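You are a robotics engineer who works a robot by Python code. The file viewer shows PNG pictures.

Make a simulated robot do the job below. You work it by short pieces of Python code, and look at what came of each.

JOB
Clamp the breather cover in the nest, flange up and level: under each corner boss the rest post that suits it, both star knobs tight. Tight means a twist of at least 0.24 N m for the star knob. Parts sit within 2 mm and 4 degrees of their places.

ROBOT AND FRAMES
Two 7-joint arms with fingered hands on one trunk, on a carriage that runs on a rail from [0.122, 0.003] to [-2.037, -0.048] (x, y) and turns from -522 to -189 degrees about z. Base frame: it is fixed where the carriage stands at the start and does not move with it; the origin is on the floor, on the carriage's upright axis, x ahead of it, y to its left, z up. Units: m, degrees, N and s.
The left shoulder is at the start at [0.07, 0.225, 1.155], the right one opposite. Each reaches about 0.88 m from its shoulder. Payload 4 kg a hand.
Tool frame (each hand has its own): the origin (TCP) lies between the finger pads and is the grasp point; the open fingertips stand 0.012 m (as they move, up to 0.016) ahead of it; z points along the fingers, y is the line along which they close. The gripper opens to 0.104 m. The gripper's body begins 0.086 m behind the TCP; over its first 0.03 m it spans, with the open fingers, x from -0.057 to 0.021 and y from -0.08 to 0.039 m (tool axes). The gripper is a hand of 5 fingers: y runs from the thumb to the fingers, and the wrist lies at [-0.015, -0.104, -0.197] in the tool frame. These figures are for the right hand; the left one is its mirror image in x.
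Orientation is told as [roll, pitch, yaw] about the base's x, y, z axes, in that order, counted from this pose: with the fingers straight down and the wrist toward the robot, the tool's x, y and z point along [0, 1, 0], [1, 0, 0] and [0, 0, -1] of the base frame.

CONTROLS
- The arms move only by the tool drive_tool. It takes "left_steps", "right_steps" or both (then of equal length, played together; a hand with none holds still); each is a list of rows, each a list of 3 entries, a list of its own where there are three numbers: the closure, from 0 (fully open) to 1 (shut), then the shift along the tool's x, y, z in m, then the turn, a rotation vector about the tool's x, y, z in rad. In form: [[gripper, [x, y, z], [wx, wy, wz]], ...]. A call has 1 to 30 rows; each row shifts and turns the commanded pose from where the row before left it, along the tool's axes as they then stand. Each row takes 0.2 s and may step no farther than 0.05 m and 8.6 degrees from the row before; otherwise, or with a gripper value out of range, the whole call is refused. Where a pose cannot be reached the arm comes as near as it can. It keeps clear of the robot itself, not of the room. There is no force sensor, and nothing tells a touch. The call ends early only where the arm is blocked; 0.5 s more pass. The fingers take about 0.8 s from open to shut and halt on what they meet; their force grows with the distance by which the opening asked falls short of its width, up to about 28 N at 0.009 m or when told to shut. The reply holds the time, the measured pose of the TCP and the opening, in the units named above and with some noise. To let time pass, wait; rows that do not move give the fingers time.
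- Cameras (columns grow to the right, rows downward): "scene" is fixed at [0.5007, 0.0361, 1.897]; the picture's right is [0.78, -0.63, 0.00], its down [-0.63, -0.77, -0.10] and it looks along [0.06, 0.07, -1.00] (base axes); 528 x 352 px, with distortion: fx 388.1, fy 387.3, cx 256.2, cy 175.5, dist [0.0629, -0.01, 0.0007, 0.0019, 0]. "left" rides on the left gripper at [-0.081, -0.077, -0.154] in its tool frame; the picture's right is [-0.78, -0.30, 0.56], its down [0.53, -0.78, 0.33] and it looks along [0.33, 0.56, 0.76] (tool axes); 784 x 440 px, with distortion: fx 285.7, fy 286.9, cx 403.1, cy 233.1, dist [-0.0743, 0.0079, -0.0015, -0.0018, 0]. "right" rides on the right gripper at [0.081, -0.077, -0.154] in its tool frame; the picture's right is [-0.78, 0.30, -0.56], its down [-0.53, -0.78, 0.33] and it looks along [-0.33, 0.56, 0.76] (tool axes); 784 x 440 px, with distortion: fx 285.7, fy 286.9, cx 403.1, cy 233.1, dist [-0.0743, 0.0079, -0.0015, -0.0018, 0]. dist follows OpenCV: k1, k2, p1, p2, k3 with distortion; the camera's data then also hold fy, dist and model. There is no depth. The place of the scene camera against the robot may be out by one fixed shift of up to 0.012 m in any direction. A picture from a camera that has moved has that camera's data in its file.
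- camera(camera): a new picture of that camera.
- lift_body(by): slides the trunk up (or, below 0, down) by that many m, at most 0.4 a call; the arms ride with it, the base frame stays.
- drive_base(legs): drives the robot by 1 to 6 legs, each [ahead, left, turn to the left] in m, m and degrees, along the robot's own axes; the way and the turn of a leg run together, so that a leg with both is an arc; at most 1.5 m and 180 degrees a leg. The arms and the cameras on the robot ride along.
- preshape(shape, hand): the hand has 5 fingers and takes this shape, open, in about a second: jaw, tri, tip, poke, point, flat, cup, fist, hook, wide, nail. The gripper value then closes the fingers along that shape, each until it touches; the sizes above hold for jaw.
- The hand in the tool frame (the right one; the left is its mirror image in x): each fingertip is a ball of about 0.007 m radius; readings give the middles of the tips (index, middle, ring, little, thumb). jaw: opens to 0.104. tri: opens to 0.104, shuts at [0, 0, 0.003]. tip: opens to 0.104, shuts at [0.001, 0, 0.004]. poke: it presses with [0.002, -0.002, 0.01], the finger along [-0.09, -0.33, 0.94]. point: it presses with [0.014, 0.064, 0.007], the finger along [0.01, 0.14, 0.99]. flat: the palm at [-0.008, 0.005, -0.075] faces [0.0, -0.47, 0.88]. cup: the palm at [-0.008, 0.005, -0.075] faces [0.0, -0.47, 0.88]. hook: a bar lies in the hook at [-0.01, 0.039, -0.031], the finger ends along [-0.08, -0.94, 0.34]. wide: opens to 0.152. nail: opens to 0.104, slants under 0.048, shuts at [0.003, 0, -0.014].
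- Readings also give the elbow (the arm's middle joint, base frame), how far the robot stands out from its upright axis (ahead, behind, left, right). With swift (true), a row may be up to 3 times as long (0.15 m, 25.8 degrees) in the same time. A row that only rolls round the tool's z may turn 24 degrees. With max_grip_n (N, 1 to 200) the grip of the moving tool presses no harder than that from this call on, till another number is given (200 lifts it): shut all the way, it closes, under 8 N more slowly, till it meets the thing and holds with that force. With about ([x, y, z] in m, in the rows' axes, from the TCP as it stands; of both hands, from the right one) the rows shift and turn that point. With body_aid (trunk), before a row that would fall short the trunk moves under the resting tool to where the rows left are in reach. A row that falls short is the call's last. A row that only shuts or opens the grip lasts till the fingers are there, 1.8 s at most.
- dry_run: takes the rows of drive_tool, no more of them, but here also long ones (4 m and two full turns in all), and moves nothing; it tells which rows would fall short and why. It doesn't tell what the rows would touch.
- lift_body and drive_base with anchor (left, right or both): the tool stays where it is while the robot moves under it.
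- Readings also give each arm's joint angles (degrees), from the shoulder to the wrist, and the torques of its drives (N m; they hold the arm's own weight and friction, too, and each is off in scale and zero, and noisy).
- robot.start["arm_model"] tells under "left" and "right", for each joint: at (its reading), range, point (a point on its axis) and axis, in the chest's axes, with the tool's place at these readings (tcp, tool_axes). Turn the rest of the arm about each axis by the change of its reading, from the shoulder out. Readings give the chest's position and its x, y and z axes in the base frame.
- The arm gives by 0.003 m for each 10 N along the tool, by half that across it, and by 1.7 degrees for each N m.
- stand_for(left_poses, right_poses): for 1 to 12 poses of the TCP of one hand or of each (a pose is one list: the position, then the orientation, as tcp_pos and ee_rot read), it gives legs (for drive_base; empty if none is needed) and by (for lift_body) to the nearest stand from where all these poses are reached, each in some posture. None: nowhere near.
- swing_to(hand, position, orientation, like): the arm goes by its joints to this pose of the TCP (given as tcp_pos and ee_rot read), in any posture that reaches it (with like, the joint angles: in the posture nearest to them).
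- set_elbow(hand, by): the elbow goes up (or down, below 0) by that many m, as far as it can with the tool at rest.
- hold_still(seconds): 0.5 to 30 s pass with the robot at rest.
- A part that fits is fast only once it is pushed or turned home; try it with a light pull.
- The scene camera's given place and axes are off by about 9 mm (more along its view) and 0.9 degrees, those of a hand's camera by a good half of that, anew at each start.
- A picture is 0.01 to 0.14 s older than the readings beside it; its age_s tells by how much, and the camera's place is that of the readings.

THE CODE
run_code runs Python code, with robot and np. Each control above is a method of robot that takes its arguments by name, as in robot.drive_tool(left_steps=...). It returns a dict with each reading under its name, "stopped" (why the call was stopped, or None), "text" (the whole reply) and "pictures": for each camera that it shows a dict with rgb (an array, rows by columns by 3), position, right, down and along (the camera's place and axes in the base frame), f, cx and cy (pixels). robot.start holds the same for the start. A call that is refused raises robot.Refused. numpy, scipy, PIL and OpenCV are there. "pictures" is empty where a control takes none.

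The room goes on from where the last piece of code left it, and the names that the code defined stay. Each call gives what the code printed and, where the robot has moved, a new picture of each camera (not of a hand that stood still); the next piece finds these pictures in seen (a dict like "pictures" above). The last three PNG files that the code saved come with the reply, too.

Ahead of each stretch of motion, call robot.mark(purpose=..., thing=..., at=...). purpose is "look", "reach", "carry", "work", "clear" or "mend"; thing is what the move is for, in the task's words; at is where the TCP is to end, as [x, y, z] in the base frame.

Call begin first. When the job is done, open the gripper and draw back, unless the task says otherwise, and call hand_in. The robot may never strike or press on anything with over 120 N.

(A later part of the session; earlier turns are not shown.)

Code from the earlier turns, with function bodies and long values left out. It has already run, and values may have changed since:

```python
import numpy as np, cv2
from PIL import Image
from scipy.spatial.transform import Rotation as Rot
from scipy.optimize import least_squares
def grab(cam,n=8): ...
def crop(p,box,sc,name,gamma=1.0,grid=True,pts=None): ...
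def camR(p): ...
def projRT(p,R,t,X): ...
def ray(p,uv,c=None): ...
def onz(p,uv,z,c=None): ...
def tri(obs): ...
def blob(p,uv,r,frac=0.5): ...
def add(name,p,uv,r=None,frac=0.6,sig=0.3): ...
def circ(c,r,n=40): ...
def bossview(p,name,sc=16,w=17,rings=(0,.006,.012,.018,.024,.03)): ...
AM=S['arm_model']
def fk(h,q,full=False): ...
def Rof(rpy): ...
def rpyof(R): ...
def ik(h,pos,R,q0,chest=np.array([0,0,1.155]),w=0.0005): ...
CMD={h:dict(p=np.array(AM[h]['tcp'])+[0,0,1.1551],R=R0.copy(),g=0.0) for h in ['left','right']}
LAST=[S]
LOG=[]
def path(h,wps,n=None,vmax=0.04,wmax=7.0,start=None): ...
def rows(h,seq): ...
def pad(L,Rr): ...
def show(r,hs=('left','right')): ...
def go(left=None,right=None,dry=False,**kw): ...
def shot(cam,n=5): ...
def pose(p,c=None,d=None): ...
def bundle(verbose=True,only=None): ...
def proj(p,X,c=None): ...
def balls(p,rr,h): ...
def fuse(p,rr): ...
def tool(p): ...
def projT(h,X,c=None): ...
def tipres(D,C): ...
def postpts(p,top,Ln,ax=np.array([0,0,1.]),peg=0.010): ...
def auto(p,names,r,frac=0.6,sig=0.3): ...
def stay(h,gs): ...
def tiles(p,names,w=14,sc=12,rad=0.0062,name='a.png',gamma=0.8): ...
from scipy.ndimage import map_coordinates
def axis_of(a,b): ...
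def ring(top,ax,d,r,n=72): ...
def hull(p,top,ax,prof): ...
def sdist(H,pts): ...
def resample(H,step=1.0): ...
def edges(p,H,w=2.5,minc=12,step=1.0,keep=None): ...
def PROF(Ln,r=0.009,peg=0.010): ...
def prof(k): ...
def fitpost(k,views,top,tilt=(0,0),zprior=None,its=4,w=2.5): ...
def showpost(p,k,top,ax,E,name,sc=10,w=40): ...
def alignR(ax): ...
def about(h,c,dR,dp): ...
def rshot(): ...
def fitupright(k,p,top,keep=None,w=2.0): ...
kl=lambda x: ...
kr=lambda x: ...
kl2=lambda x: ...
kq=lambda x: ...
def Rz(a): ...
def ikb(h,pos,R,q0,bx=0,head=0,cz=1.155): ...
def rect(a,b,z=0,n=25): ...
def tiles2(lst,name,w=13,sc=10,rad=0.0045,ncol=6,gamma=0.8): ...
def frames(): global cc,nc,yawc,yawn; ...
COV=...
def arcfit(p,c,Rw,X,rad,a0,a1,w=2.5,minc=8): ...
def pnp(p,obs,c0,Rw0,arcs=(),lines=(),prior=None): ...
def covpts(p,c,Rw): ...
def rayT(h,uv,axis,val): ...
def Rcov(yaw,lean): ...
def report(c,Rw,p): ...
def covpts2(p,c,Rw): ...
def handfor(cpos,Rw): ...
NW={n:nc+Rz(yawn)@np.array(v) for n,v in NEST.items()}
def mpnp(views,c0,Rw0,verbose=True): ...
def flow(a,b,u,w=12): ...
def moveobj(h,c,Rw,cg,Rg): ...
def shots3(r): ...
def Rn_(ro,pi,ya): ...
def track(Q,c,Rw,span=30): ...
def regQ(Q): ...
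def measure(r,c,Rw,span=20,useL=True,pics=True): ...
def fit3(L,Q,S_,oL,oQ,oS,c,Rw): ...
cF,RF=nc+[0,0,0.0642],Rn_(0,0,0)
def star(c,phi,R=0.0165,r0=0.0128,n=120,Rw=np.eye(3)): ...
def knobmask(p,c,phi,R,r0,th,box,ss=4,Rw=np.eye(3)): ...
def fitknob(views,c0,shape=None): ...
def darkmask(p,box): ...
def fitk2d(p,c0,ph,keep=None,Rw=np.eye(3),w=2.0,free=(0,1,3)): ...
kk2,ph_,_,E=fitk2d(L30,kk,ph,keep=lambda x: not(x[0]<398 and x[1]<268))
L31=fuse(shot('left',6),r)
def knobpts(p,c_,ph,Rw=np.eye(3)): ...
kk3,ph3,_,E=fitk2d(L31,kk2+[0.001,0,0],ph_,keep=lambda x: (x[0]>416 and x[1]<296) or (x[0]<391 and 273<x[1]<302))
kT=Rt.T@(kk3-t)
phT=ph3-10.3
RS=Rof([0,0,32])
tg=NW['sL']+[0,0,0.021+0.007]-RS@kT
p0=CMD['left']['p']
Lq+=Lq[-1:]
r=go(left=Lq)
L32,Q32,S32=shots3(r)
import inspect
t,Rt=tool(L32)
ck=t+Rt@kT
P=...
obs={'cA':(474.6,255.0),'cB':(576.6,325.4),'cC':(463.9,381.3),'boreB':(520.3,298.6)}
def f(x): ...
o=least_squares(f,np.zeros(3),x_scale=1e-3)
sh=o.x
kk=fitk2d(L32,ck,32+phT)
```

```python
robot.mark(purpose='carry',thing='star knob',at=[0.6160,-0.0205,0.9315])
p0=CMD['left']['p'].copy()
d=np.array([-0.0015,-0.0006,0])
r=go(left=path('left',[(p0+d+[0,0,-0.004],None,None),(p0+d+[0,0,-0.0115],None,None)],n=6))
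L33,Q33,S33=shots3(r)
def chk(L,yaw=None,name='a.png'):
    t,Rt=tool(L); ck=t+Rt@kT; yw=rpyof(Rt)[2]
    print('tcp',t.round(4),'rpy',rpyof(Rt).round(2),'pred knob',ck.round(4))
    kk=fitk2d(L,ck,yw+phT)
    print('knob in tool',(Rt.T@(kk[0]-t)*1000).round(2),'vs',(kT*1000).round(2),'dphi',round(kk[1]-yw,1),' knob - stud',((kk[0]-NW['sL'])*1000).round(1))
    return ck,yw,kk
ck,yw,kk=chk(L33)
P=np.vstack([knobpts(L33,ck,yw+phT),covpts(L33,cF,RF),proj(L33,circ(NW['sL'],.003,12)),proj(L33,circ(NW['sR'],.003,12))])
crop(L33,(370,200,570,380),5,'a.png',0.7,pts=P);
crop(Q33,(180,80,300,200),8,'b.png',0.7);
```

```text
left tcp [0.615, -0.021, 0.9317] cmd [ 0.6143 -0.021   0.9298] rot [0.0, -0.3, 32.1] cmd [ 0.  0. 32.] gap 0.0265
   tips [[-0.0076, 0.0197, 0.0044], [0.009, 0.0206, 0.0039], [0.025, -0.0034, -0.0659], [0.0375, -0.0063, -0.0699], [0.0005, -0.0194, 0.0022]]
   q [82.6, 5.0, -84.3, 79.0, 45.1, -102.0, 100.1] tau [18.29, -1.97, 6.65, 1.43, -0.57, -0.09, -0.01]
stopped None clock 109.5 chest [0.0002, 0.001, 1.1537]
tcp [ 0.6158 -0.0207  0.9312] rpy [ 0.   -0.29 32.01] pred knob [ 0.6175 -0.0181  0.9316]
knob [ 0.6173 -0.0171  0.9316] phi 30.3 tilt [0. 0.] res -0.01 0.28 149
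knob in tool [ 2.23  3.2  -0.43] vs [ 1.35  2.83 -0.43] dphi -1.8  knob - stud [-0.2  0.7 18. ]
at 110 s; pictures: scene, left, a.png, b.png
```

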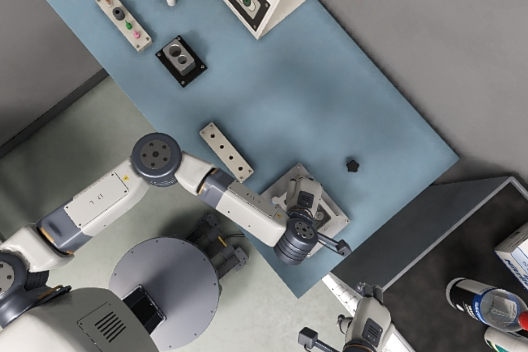

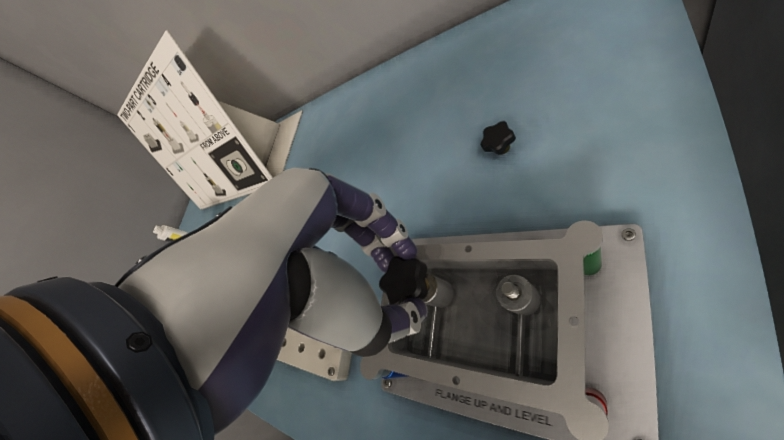

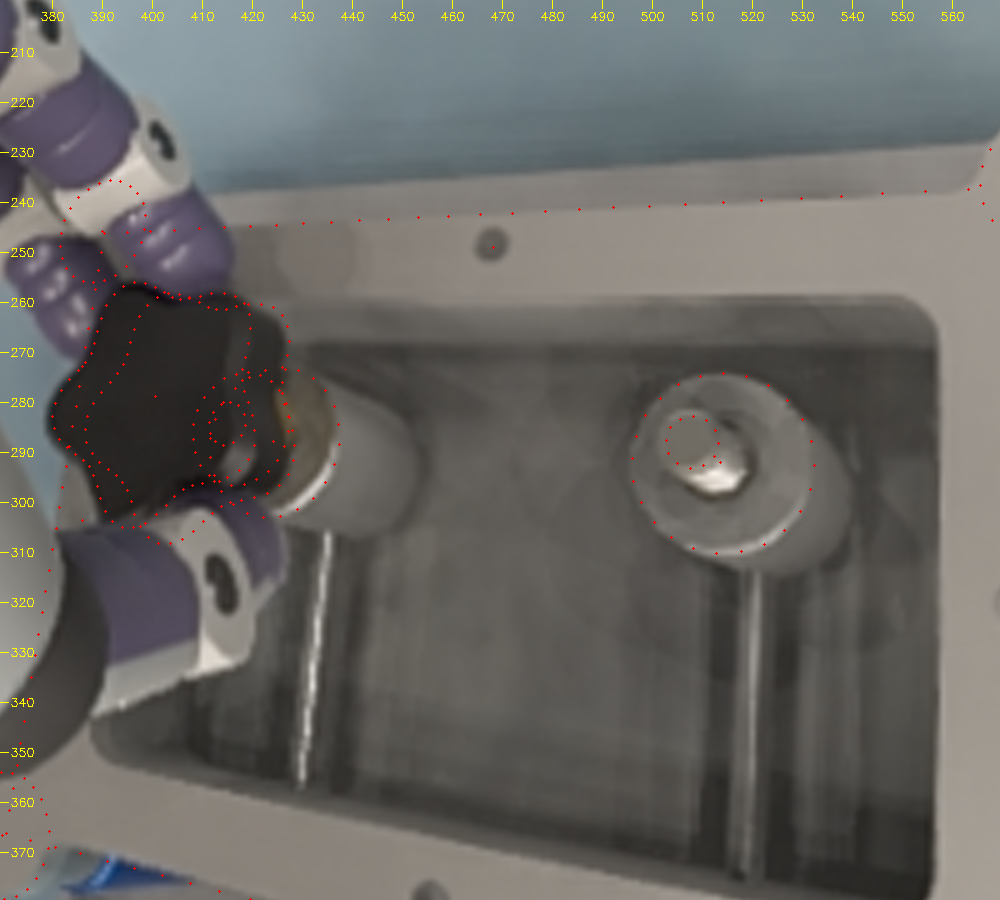

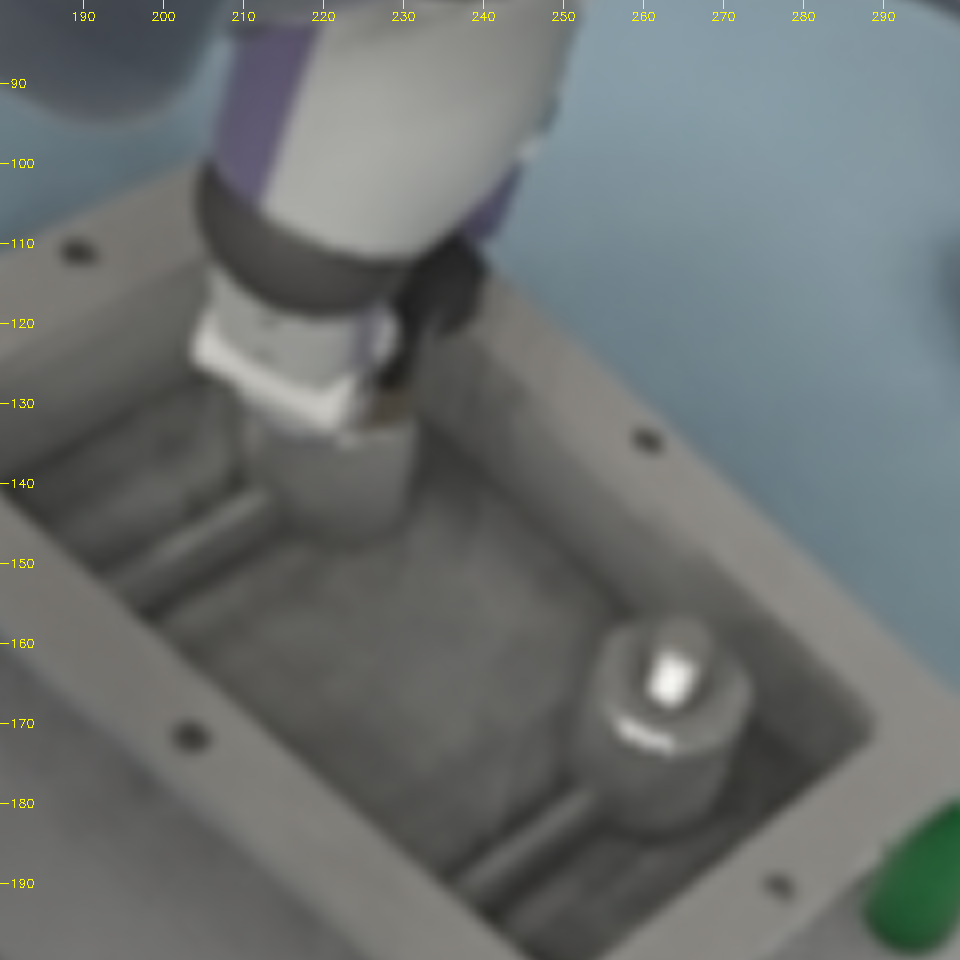

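```python
for rr in LOG[-4:]: print(rr['clock'],rr['left_tcp_pos'],rr['left_joint torques'],rr['left_finger_gap'],rr['left_joint angles'])
for u in [(385,282),(397,260),(392,298),(422,266),(408,248),(412,315)]:
    print(u,flow(L32,L33,u,6).round(2))
import itertools
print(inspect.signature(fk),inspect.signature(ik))
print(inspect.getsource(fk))
print(robot.start.keys())
```

```text
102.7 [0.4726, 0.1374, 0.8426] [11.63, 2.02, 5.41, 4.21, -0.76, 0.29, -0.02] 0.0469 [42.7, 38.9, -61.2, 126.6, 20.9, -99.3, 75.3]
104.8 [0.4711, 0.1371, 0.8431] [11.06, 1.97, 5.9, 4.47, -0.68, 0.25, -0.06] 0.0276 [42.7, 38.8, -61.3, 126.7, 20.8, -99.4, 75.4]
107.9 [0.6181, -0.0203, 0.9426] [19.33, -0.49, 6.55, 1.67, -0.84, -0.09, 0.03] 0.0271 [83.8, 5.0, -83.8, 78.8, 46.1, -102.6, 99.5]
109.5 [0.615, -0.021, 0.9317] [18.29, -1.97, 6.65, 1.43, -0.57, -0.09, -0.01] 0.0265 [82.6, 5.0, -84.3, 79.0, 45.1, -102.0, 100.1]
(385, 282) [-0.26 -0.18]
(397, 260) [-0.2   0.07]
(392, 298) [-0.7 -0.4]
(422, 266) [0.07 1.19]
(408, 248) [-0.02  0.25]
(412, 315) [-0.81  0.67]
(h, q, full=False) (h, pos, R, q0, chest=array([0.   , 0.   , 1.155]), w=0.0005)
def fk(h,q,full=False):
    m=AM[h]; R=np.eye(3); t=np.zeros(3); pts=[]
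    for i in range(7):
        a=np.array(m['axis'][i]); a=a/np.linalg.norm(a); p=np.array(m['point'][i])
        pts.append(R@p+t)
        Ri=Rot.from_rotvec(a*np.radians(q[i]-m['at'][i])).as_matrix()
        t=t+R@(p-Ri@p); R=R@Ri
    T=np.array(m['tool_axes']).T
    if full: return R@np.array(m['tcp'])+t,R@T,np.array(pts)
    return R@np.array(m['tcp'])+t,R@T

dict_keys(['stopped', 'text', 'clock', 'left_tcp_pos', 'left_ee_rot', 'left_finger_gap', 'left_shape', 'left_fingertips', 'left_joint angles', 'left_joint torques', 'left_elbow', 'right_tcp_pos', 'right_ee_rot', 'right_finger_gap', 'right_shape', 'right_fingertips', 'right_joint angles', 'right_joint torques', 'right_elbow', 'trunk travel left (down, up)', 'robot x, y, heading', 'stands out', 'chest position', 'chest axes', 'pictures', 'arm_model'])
at 110 s; pictures: none, as the robot has not moved
```

```python
robot.mark(purpose='carry',thing='star knob',at=[0.6160,-0.0205,0.9285])
p0=CMD['left']['p'].copy()
r=go(left=path('left',[(p0+[0.0002,0,-0.003],None,None)],n=3))
L34,Q34,S34=shots3(r)
ck,yw,kk=chk(L34)
for u in [(385,282),(397,260),(392,298),(422,266),(408,248),(412,315),(468,248),(510,292)]:
    print(u,flow(L33,L34,u,6).round(2))
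print('pred cA flow',proj(L34,cF+RF@np.array(COV['cA']))-proj(L33,cF+RF@np.array(COV['cA'])))
P=np.vstack([knobpts(L34,ck,yw+phT),covpts(L34,cF,RF),proj(L34,circ(NW['sL'],.003,12)),proj(L34,circ(NW['sR'],.003,12))])
crop(L34,(370,200,570,380),5,'a.png',0.7,pts=P);
crop(Q34,(180,80,300,200),8,'b.png',0.7);
```

```text
left tcp [0.6166, -0.0212, 0.9299] cmd [ 0.6145 -0.021   0.9268] rot [0.0, -0.4, 32.1] cmd [ 0.  0. 32.] gap 0.0267
   tips [[-0.0083, 0.0209, 0.004], [0.009, 0.0206, 0.0039], [0.025, -0.0034, -0.0659], [0.0375, -0.0063, -0.0699], [0.0005, -0.0194, 0.0022]]
   q [82.4, 4.9, -84.4, 78.9, 45.0, -101.9, 100.2] tau [17.78, -2.42, 6.49, 1.72, -0.25, 0.06, 0.01]
stopped None clock 110.4 chest [0.0004, 0.001, 1.1537]
tcp [ 0.6169 -0.0215  0.9297] rpy [ 3.000e-02 -2.700e-01  3.208e+01] pred knob [ 0.6186 -0.0189  0.9301]
knob [ 0.6187 -0.0177  0.9301] phi 30.6 tilt [0. 0.] res -0.03 0.34 148
knob in tool [ 2.34  3.5  -0.43] vs [ 1.35  2.83 -0.43] dphi -1.5  knob - stud [ 1.1  0.1 16.5]
(385, 282) [-0.08 -0.29]
(397, 260) [-0.39 -0.35]
(392, 298) [-0.16 -0.05]
(422, 266) [-0.38 -0.27]
(408, 248) [-0.02 -0.15]
(412, 315) [-0.12 -0.39]
(468, 248) [-1.46 -0.55]
(510, 292) [-0.96  0.03]
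pred cA flow [[-2.04835297  0.97149389]]
at 110 s; pictures: scene, a.png, b.png
```

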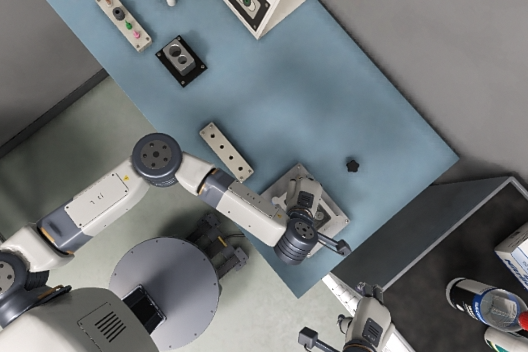

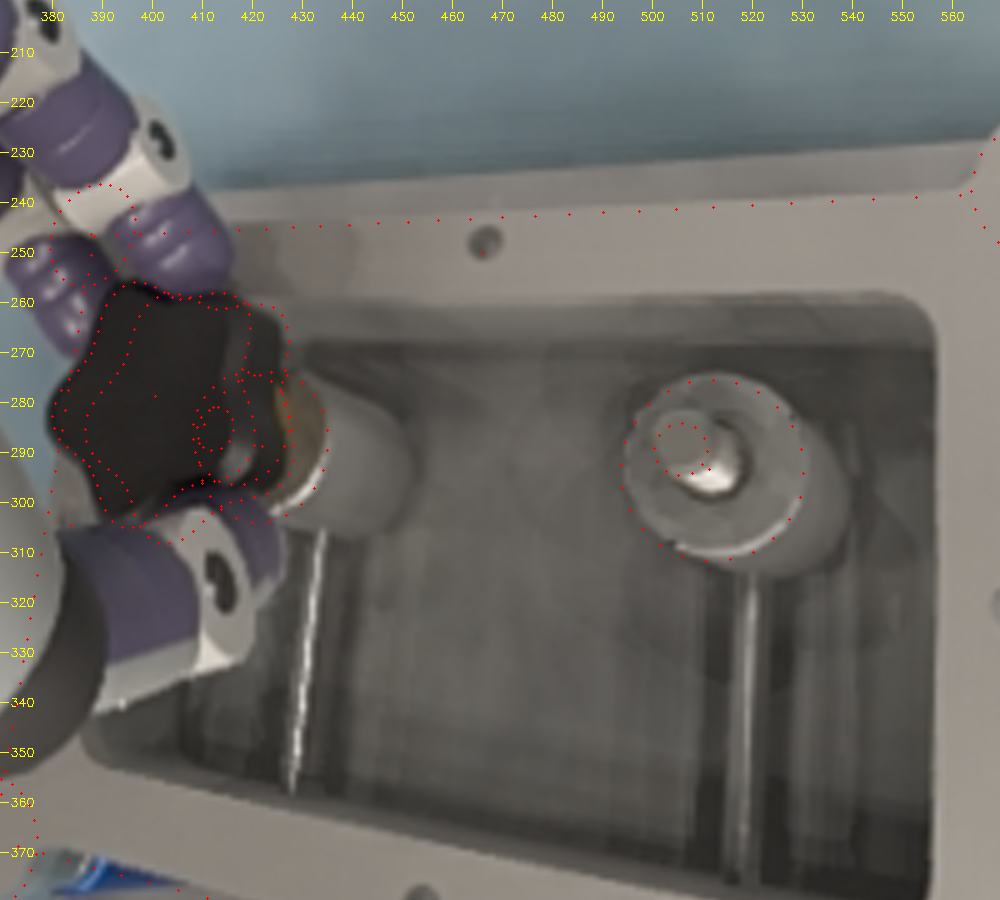

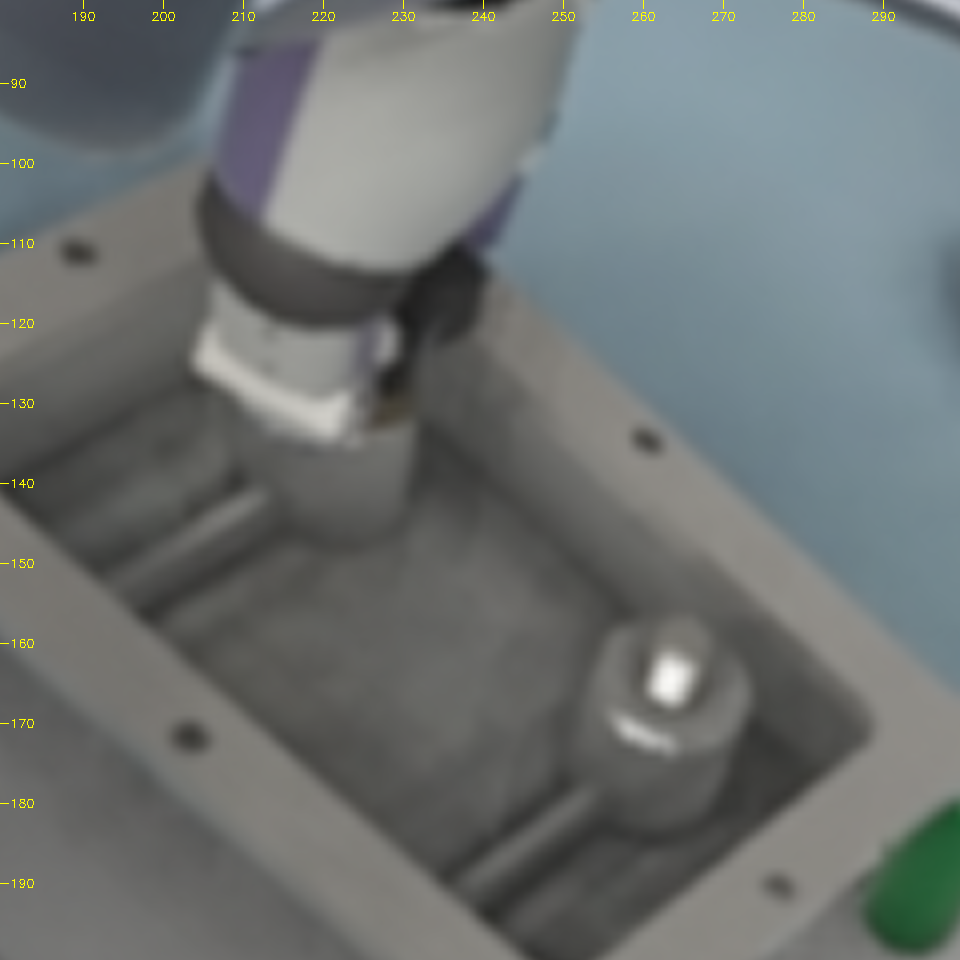

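```python
def axes(h,q):
    m=AM[h]; R=np.eye(3); t=np.zeros(3); A=[];P=[]
    for i in range(7):
        a=np.array(m['axis'][i]); a=a/np.linalg.norm(a); p=np.array(m['point'][i])
        P.append(R@p+t); A.append(R@a)
        Ri=Rot.from_rotvec(a*np.radians(q[i]-m['at'][i])).as_matrix()
        t=t+R@(p-Ri@p); R=R@Ri
    T=R@np.array(m['tool_axes']).T; tc=R@np.array(m['tcp'])+t
    return np.array(A)@T,(np.array(P)-tc)@T
A,Pj=axes('left',r['left_joint angles'])
np.set_printoptions(suppress=True,linewidth=160)
print(A.round(3)); print(Pj.round(3)); print(np.cross(A,-Pj).round(3))
print(AM['left']['range'])
def stroke(h,ang,dz,n,kc,g=None,start=None,ease=True):
    c=start or CMD[h]; ctr=c['p']+c['R']@np.array([kc[0],kc[1],0])
    tt=np.arange(1,n+1)/n; a=0.15
    s=np.where(tt<a,tt*tt/(2*a),np.where(tt<1-a,tt-a/2,1-a-(1-tt)**2/(2*a)))/(1-a) if ease else tt
    return [(ctr+Rz(ang*u)@(c['p']-ctr)+[0,0,dz*u],Rz(ang*u)@c['R'],c['g'] if g is None else g) for u in s]
print(Rz(10))
kc=np.array([0.0018,0.0032])
go(left=stroke('left',-144,-0.0005,21,kc),dry=True);
```

```text
[[-0.849 -0.528 -0.003]
 [-0.069  0.116 -0.991]
 [ 0.449 -0.883 -0.135]
 [-0.018 -0.16   0.987]
 [ 0.963  0.263  0.06 ]
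 [ 0.177 -0.786  0.592]
 [ 0.    -0.602 -0.799]]
[[ 0.44  -0.368 -0.225]
 [ 0.499 -0.331 -0.225]
 [ 0.453 -0.241 -0.211]
 [ 0.329 -0.039 -0.181]
 [ 0.225 -0.047 -0.184]
 [ 0.015 -0.104 -0.197]
 [ 0.015 -0.071 -0.153]]
[[-0.118  0.192 -0.545]
 [ 0.354  0.51   0.035]
 [-0.154 -0.034 -0.292]
 [-0.068 -0.321 -0.053]
 [ 0.045 -0.191  0.105]
 [-0.217 -0.044  0.007]
 [-0.035  0.012 -0.009]]
[[-66.0, 170.0], [-23.0, 147.0], [-147.0, 147.0], [2.0, 144.0], [-164.0, 164.0], [-115.0, 115.0], [-172.0, 172.0]]
[[ 0.98480775 -0.17364818  0.        ]
 [ 0.17364818  0.98480775  0.        ]
 [ 0.          0.          1.        ]]
every row is in reach
left fingertips at the last pose, as now bent (base frame): [[0.602, -0.031, 0.924], [0.618, -0.037, 0.924], [0.642, -0.02, 0.994], [0.654, -0.023, 0.998], [0.626, 0.003, 0.926]]
at 110 s; pictures: scene
```

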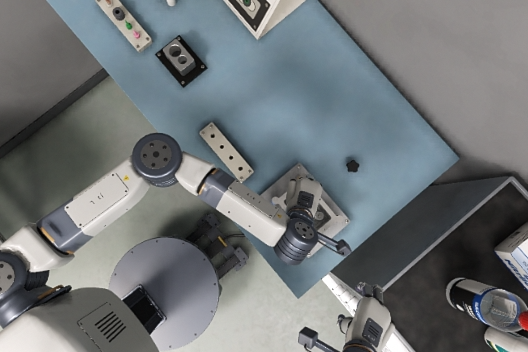

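```python
robot.mark(purpose='work',thing='star knob',at=[0.620,-0.015,0.929])
r=go(left=stroke('left',-144,-0.0005,21,kc),max_grip_n=14)
L35,Q35,S35=shots3(r)
ck,yw,kk=chk(L35)
for u in [(385,282),(397,260),(392,298),(422,266),(408,248),(412,315)]:
    print(u,flow(L34,L35,u,6).round(2))
P=np.vstack([knobpts(L35,ck,yw+phT),covpts(L35,cF,RF),proj(L35,circ(NW['sR'],.003,12))])
crop(L35,(320,190,520,380),5,'a.png',0.7,pts=P);
tq=np.vstack([knobpts(Q35,ck,yw+phT),covpts(Q35,cF,RF)])
crop(Q35,(180,80,300,200),8,'b.png',0.7);
crop(Q35,(180,80,300,200),8,'c.png',0.7,pts=tq);
```

```text
left tcp [0.616, -0.0149, 0.9287] cmd [ 0.6158 -0.0142  0.9263] rot [0.0, 0.0, -112.0] cmd [   0.    0. -112.] gap 0.0259
   tips [[-0.0089, 0.0203, 0.0043], [0.009, 0.0206, 0.0039], [0.025, -0.0034, -0.0659], [0.0375, -0.0063, -0.0699], [0.0004, -0.0182, 0.0032]]
   q [80.0, 8.1, -72.1, 48.1, 107.3, -85.0, -74.4] tau [21.42, 0.75, 5.4, 2.47, 0.48, 0.18, -0.11]
stopped None clock 114.8 chest [-0.0002, -0.0007, 1.1566]
tcp [ 0.6172 -0.0147  0.9291] rpy [   0.09   -0.09 -111.9 ] pred knob [ 0.6174 -0.0179  0.9295]
knob [ 0.6175 -0.0183  0.9295] phi -111.6 tilt [0. 0.] res -0.03 0.24 128
knob in tool [ 1.65  3.2  -0.43] vs [ 1.35  2.83 -0.43] dphi 0.3  knob - stud [ 0.  -0.5 15.8]
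(385, 282) [ 1.28 -0.37]
(397, 260) [nan nan]
(392, 298) [ 0.92 -0.85]
(422, 266) [-0.38 -2.02]
(408, 248) [nan nan]
(412, 315) [ 0.98 -1.51]
at 115 s; pictures: scene, left, a.png, b.png, c.png
```

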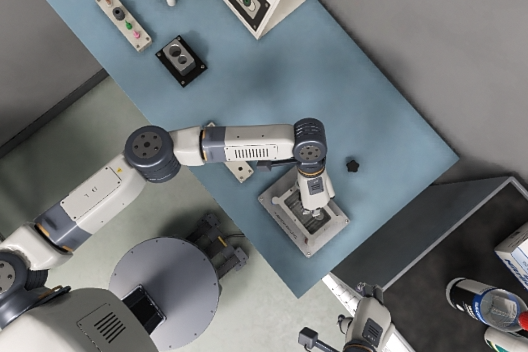

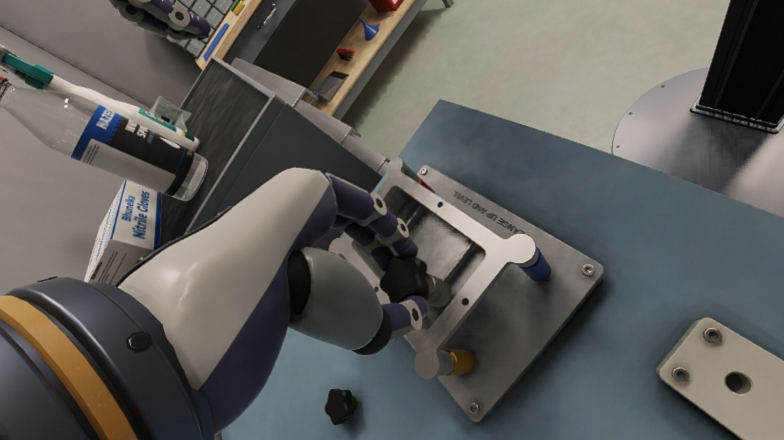

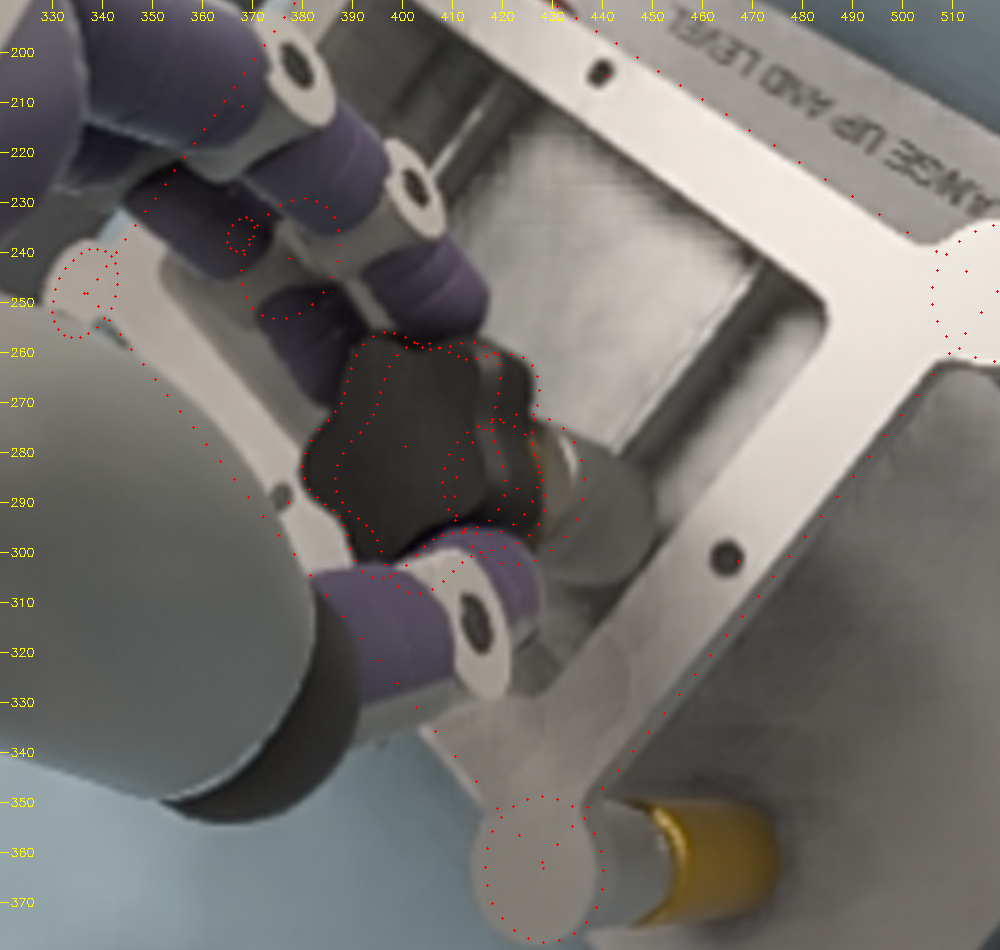

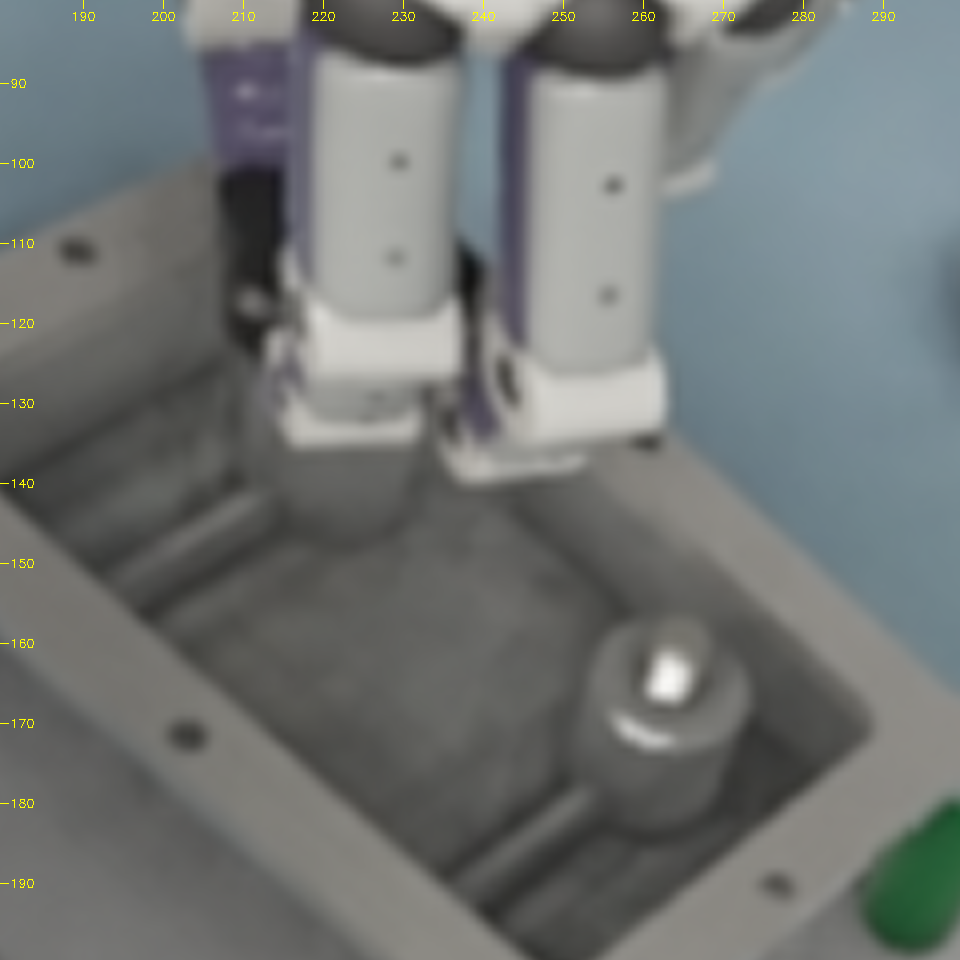

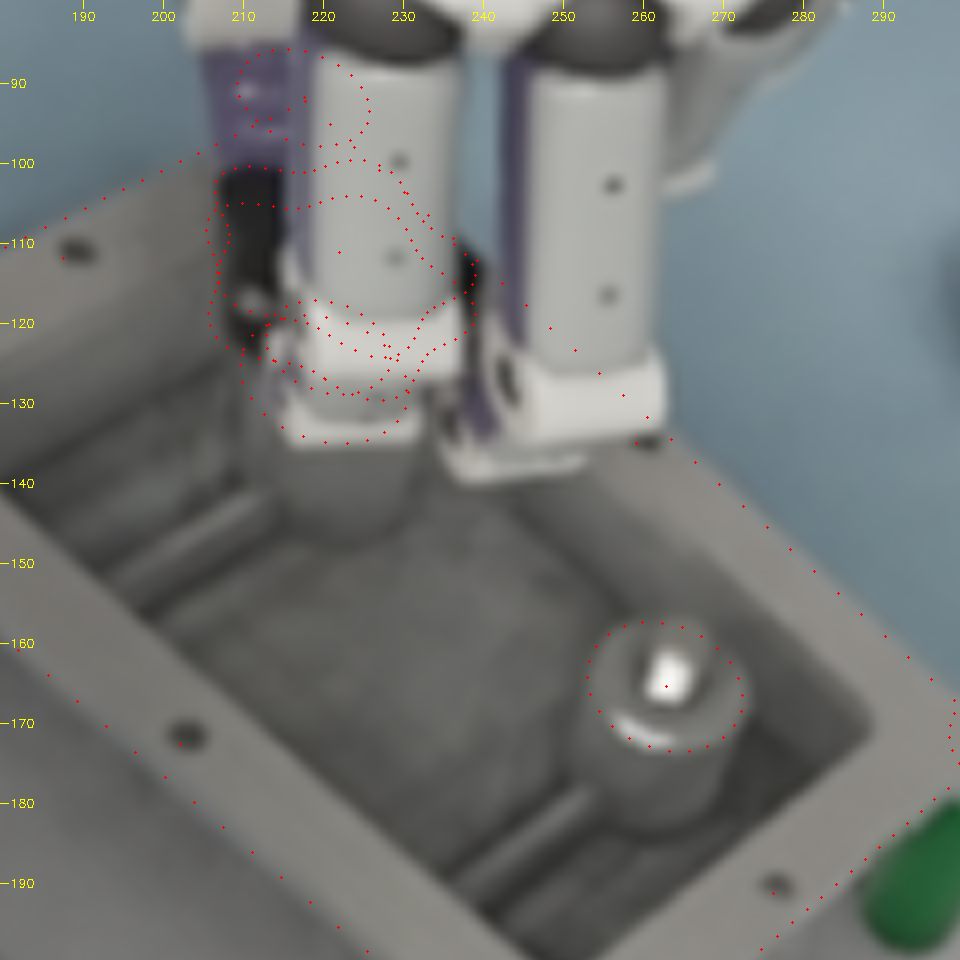

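```python
go(left=stroke('left',-72,0,10,kc,ease=False),dry=True);
go(left=stroke('left',216,0,27,kc,ease=False),dry=True);
for u in [(189,111),(260,135),(203,172),(277,190),(263,165),(294,195)]:
    print(u,flow(Q32,Q33,u,6).round(2),flow(Q32,Q34,u,6).round(2),flow(Q32,Q35,u,6).round(2))
for u in [(118,153),(251,265),(312,117),(150,155),(246,238)]:
    print(u,flow(Q32,Q33,u,6).round(2),flow(Q32,Q34,u,6).round(2),flow(Q32,Q35,u,6).round(2))
```

```text
left hand would fall short: row 4, 5, 6, 7, 8, 9, 10 (row 4: the arm is stretched; short by 0.002 m and 3.0 degrees; no clear posture reaches the last pose from here; it does with the tool turned by [-2.0, -30.0, 0.0] degrees about the base axes; with body_aid the robot looks for a place from which the rows are in reach)
left fingertips at the last pose, as now bent (base frame): [[0.602, -0.006, 0.924], [0.6, -0.024, 0.924], [0.624, -0.042, 0.994], [0.625, -0.054, 0.998], [0.639, -0.018, 0.925]]
left hand would fall short: row 27 (row 27: the arm would meet the robot's body; short by 0.001 m and 6.0 degrees; no clear posture reaches the last pose from here; it does with the tool turned by [-8.0, -13.0, 0.0] degrees about the base axes; with body_aid the robot looks for a place from which the rows are in reach)
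left fingertips at the last pose, as now bent (base frame): [[0.625, 0.001, 0.924], [0.607, -0.002, 0.924], [0.598, -0.03, 0.994], [0.587, -0.035, 0.998], [0.625, -0.038, 0.925]]
(189, 111) [0.   0.04] [-0.04  0.08] [-0.19 -0.13]
(260, 135) [0.06 0.01] [-0.    0.01] [ 5.26 -4.11]
(203, 172) [0.05 0.06] [-0.05  0.11] [-0.28 -0.15]
(277, 190) [0.04 0.03] [-0.02  0.08] [-0.2  -0.08]
(263, 165) [0.06 0.01] [0.02 0.02] [-0.16 -0.13]
(294, 195) [0.05 0.08] [0.08 0.09] [-0.1 -0.1]
(118, 153) [0.03 0.09] [-0.15  0.12] [-0.17 -0.15]
(251, 265) [0.13 0.08] [-0.14  0.3 ] [-0.13  0.1 ]
(312, 117) [0.08 0.11] [0.09 0.04] [0.01 0.01]
(150, 155) [ 0.07 -0.28] [-0.01  0.15] [-0.04 -0.01]
(246, 238) [ 0.02 -0.09] [0.15 0.1 ] [-0.15 -0.16]
at 115 s; pictures: scene
```

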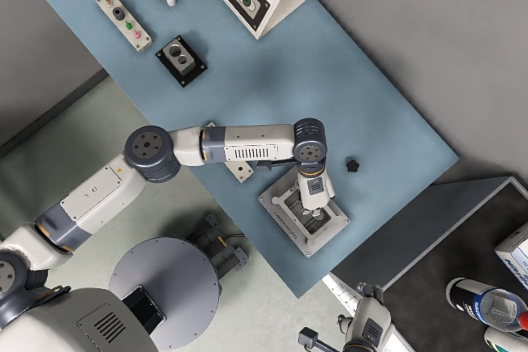

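```python
def spin(h,spec,kc,dry=False,**kw):
    """spec rows: (grip, dz up, dyaw ccw deg); turning about the knob axis"""
    c=CMD[h]; p,R=c['p'].copy(),c['R'].copy(); rws=[]; k3=np.array([kc[0],kc[1],0.])
    for g,dz,dy in spec:
        rws.append([float(g),[0.,0.,float(-dz)],[0.,0.,float(-np.radians(dy))]])
        ctr=p+R@k3+R@np.array([0,0,-dz]); R=R@Rot.from_rotvec([0,0,-np.radians(dy)]).as_matrix(); p=ctr-R@k3
    a={h+'_steps':rws,'about':k3.tolist()}
    r=robot.drive_tool(**a,**kw); LAST[0]=r; LOG.append(r)
    CMD[h]=dict(p=p,R=R,g=spec[-1][0]); show(r,[h])
    if r['stopped']: print(r['text'])
    return r
def back(ang,dz,g=0.52):
    n=int(np.ceil((ang-16)/22.)); return [(g,0,0),(g,dz/2,8)]+[(g,0,(ang-16)/n)]*n+[(g,dz/2,8)]
robot.mark(purpose='work',thing='star knob',at=[0.616,-0.021,0.928])
r=spin('left',back(144,0.0005),kc)
L36,Q36,S36=shots3(r)
ck,yw,kk=chk(L36)
P=np.vstack([knobpts(L36,kk[0],kk[1]),covpts(L36,cF,RF),proj(L36,circ(NW['sR'],.003,12))])
crop(L36,(370,200,570,380),5,'a.png',0.7,pts=P);
crop(Q36,(180,80,300,200),8,'b.png',0.7);
```

```text
left tcp [0.6171, -0.0214, 0.9298] cmd [ 0.6145 -0.021   0.9268] rot [-0.1, 0.1, 32.2] cmd [ 0.  0. 32.] gap 0.0505
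   tips [[-0.0081, 0.0316, 0.0047], [0.0096, 0.0315, 0.0039], [0.0249, -0.0068, -0.0562], [0.036, -0.0081, -0.0619], [-0.0004, -0.0334, 0.0037]]
   q [81.7, 4.8, -83.8, 78.4, 44.4, -101.8, 99.7] tau [18.74, -1.97, 6.07, 1.96, -0.6, -0.19, -0.05]
stopped None clock 118.0 chest [-0.0003, -0.0002, 1.1571]
tcp [ 0.6174 -0.0211  0.9302] rpy [-0.03 -0.03 32.08] pred knob [ 0.619  -0.0184  0.9306]
knob [ 0.6177 -0.0179  0.9306] phi 31.7 tilt [0. 0.] res 0.1 0.21 160
knob in tool [ 2.53  2.02 -0.43] vs [ 1.35  2.83 -0.43] dphi -0.4  knob - stud [ 0.2 -0.1 16.9]
at 118 s; pictures: scene, left, a.png, b.png
```

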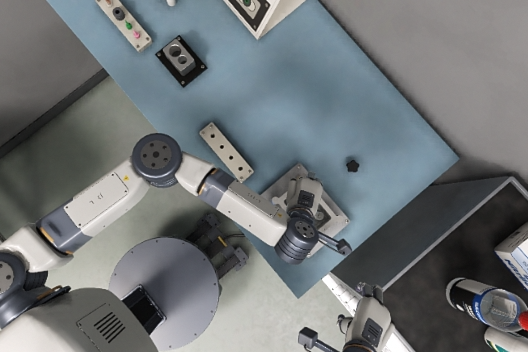

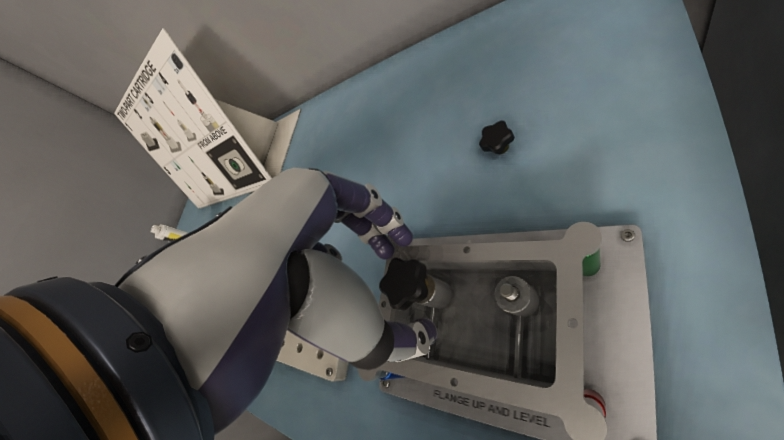

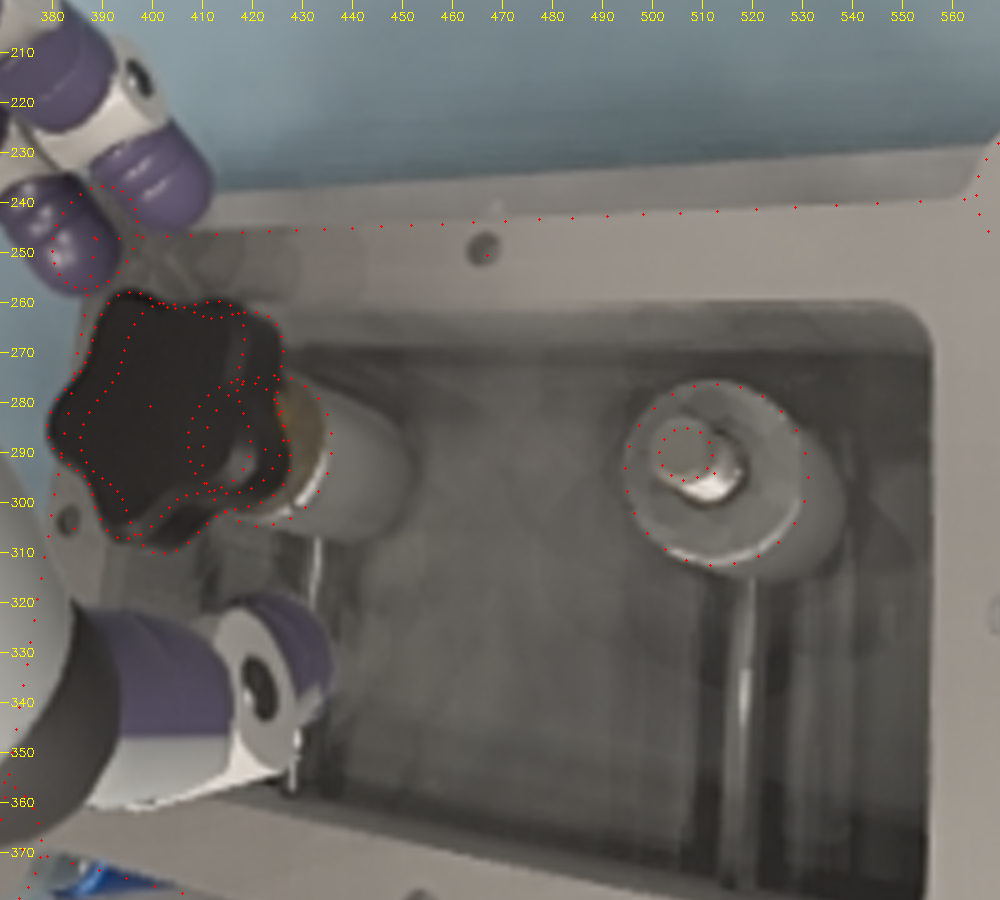

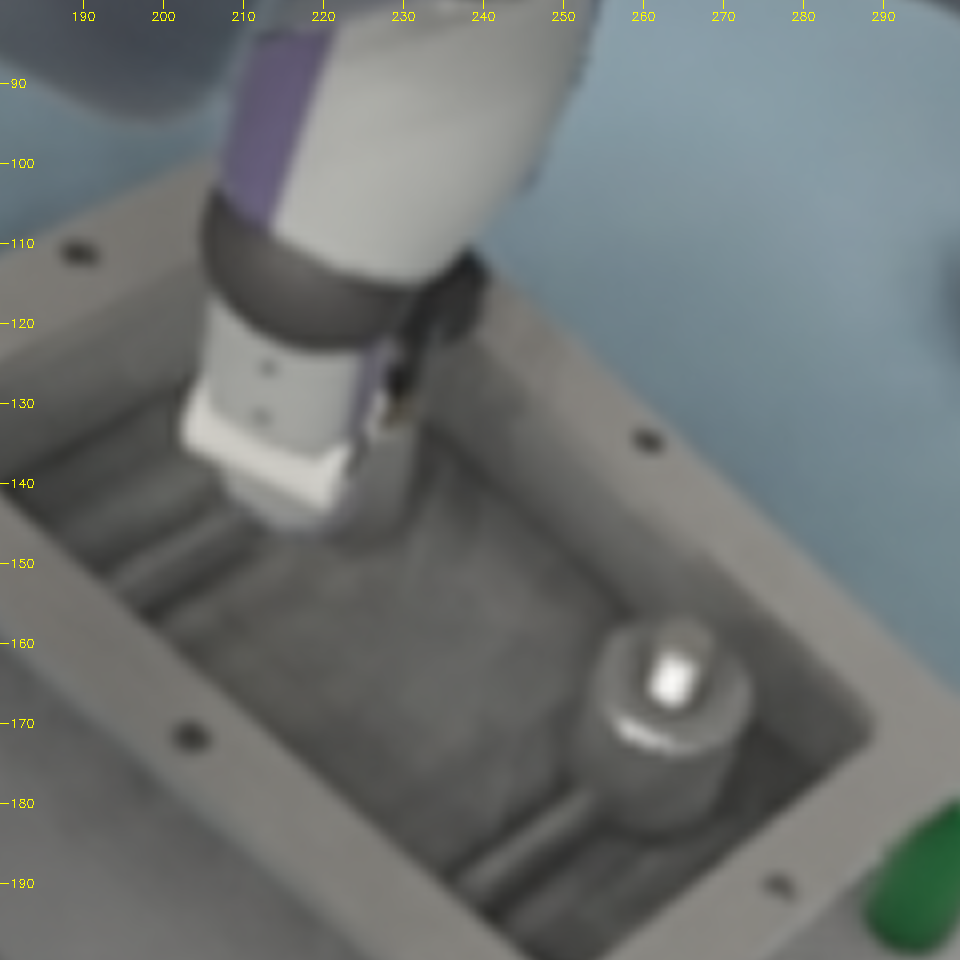

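```python
def holes(p,names=('cA','cB','cC','cD'),w=4.5):
    out={}
    g=p['rgb'].astype(float).mean(2)
    for n in names:
        c=cF+RF@np.array(COV[n]); u=proj(p,c)[0]
        if not(8<u[0]<g.shape[1]-8 and 8<u[1]<g.shape[0]-8): continue
        # edge-based centre: shift the projected rim for the greatest radial contrast
        best=[]
        ring=lambda rr: proj(p,circ(c,rr,32))
        ri,ro=ring(0.0014),ring(0.0028)
        dd=np.arange(-3,3.01,0.1); DX,DY=np.meshgrid(dd,dd)
        gs=cv2.GaussianBlur(g,(0,0),0.5)
        S=lambda q: map_coordinates(gs,[q[:,1][:,None,None]+DY,q[:,0][:,None,None]+DX],order=1)
        sc=np.sqrt(np.clip(S(ro)-S(ri),0,None)+1).mean(0)
        i=np.unravel_index(np.argmax(sc),sc.shape); out[n]=u+[DX[i],DY[i]]
    return out
def reg(p,names):
    ob=holes(p,names)
    def f(x): return np.r_[np.concatenate([proj(p,cF+x+RF@np.array(COV[n]))[0]-u for n,u in ob.items()]),x/0.0007*0.3]
    o=least_squares(f,np.zeros(3),x_scale=1e-3); print('reg',(o.x*1000).round(2),o.fun[:-3].round(2)); return o.x
def knobz(p,st,z0,ph,names=('cA','cB','cC'),keep=None):
    s=reg(p,names); c0=np.r_[NW[st][:2],z0]+s
    kk=fitk2d(p,c0,ph,free=(2,3),keep=keep); print('   knob top z',round(kk[0][2]-s[2],4)); return kk,s
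for L in (L33,L34,L36): knobz(L,'sL',0.930,31)
knobz(L35,'sL',0.930,-112,('cC','cD','cA'));
```

```text
reg [-0.04  0.28  0.67] [-0.44  0.09 -0.07 -0.08  0.54  0.04]
knob [ 0.6175 -0.0175  0.932 ] phi 29.5 tilt [0. 0.] res -0.09 0.44 151
   knob top z 0.9313
reg [ 0.85 -0.01  0.62] [-0.61  0.57  0.35 -0.02  0.17 -0.37]
knob [ 0.6184 -0.0178  0.9303] phi 30.5 tilt [0. 0.] res 0.01 0.43 149
   knob top z 0.9297
reg [0.34 0.06 1.92] [-0.1   0.04 -0.51 -0.15  0.77  0.24]
knob [ 0.6179 -0.0177  0.9305] phi 31.7 tilt [0. 0.] res 0.12 0.19 159
   knob top z 0.9286
reg [ 0.37 -1.3   0.31] [-0.05 -0.05  0.28 -0.26 -0.12  0.44]
knob [ 0.6179 -0.0191  0.9286] phi -111.5 tilt [0. 0.] res 0.04 0.32 133
   knob top z 0.9283
at 118 s; pictures: none, as the robot has not moved
```

```python
def fwd(ang,dz,step=12.):
    n=int(np.ceil((ang-12)/step)); return [(1,0,0),(1,dz/2,-6)]+[(1,0,-(ang-12)/n)]*n+[(1,dz/2,-6)]
robot.mark(purpose='work',thing='star knob',at=[0.617,-0.015,0.927])
r=spin('left',fwd(144,-0.0015),kc,max_grip_n=14)
L37=fuse(shot('left',6),r)
ck,yw,kk=chk(L37)
knobz(L37,'sL',0.927,kk[1],('cC','cD','cA'));
P=np.vstack([knobpts(L37,kk[0],kk[1]),covpts(L37,cF,RF)])
crop(L37,(320,190,520,380),5,'a.png',0.7,pts=P);
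```

```text
left tcp [0.6172, -0.0149, 0.9301] cmd [ 0.6158 -0.0142  0.9253] rot [0.2, -0.4, -112.1] cmd [   0.    0. -112.] gap 0.0251
   tips [[-0.0101, 0.0191, 0.0044], [0.0092, 0.0214, 0.0034], [0.0246, -0.0054, -0.0646], [0.0368, -0.0051, -0.0706], [-0.0008, -0.0178, 0.0027]]
   q [79.5, 8.1, -71.8, 48.0, 107.2, -84.8, -74.9] tau [20.79, 0.91, 4.98, 1.69, 0.22, 0.45, -0.09]
stopped None clock 122.3 chest [-0.0005, 0.0002, 1.1585]
tcp [ 0.6162 -0.0149  0.9293] rpy [   0.22   -0.44 -111.99] pred knob [ 0.6164 -0.018   0.9298]
knob [ 0.6172 -0.0182  0.9298] phi -108.4 tilt [0. 0.] res 0.04 0.22 124
knob in tool [ 2.2   2.68 -0.43] vs [ 1.35  2.83 -0.43] dphi 3.6  knob - stud [-0.3 -0.4 16.1]
reg [ 0.04 -1.61  0.57] [-0.29  0.09  0.52 -0.53 -0.16  0.72]
knob [ 0.6176 -0.0194  0.9283] phi -108.6 tilt [0. 0.] res 0.11 0.35 128
   knob top z 0.9277
at 122 s; pictures: scene, left, a.png
```

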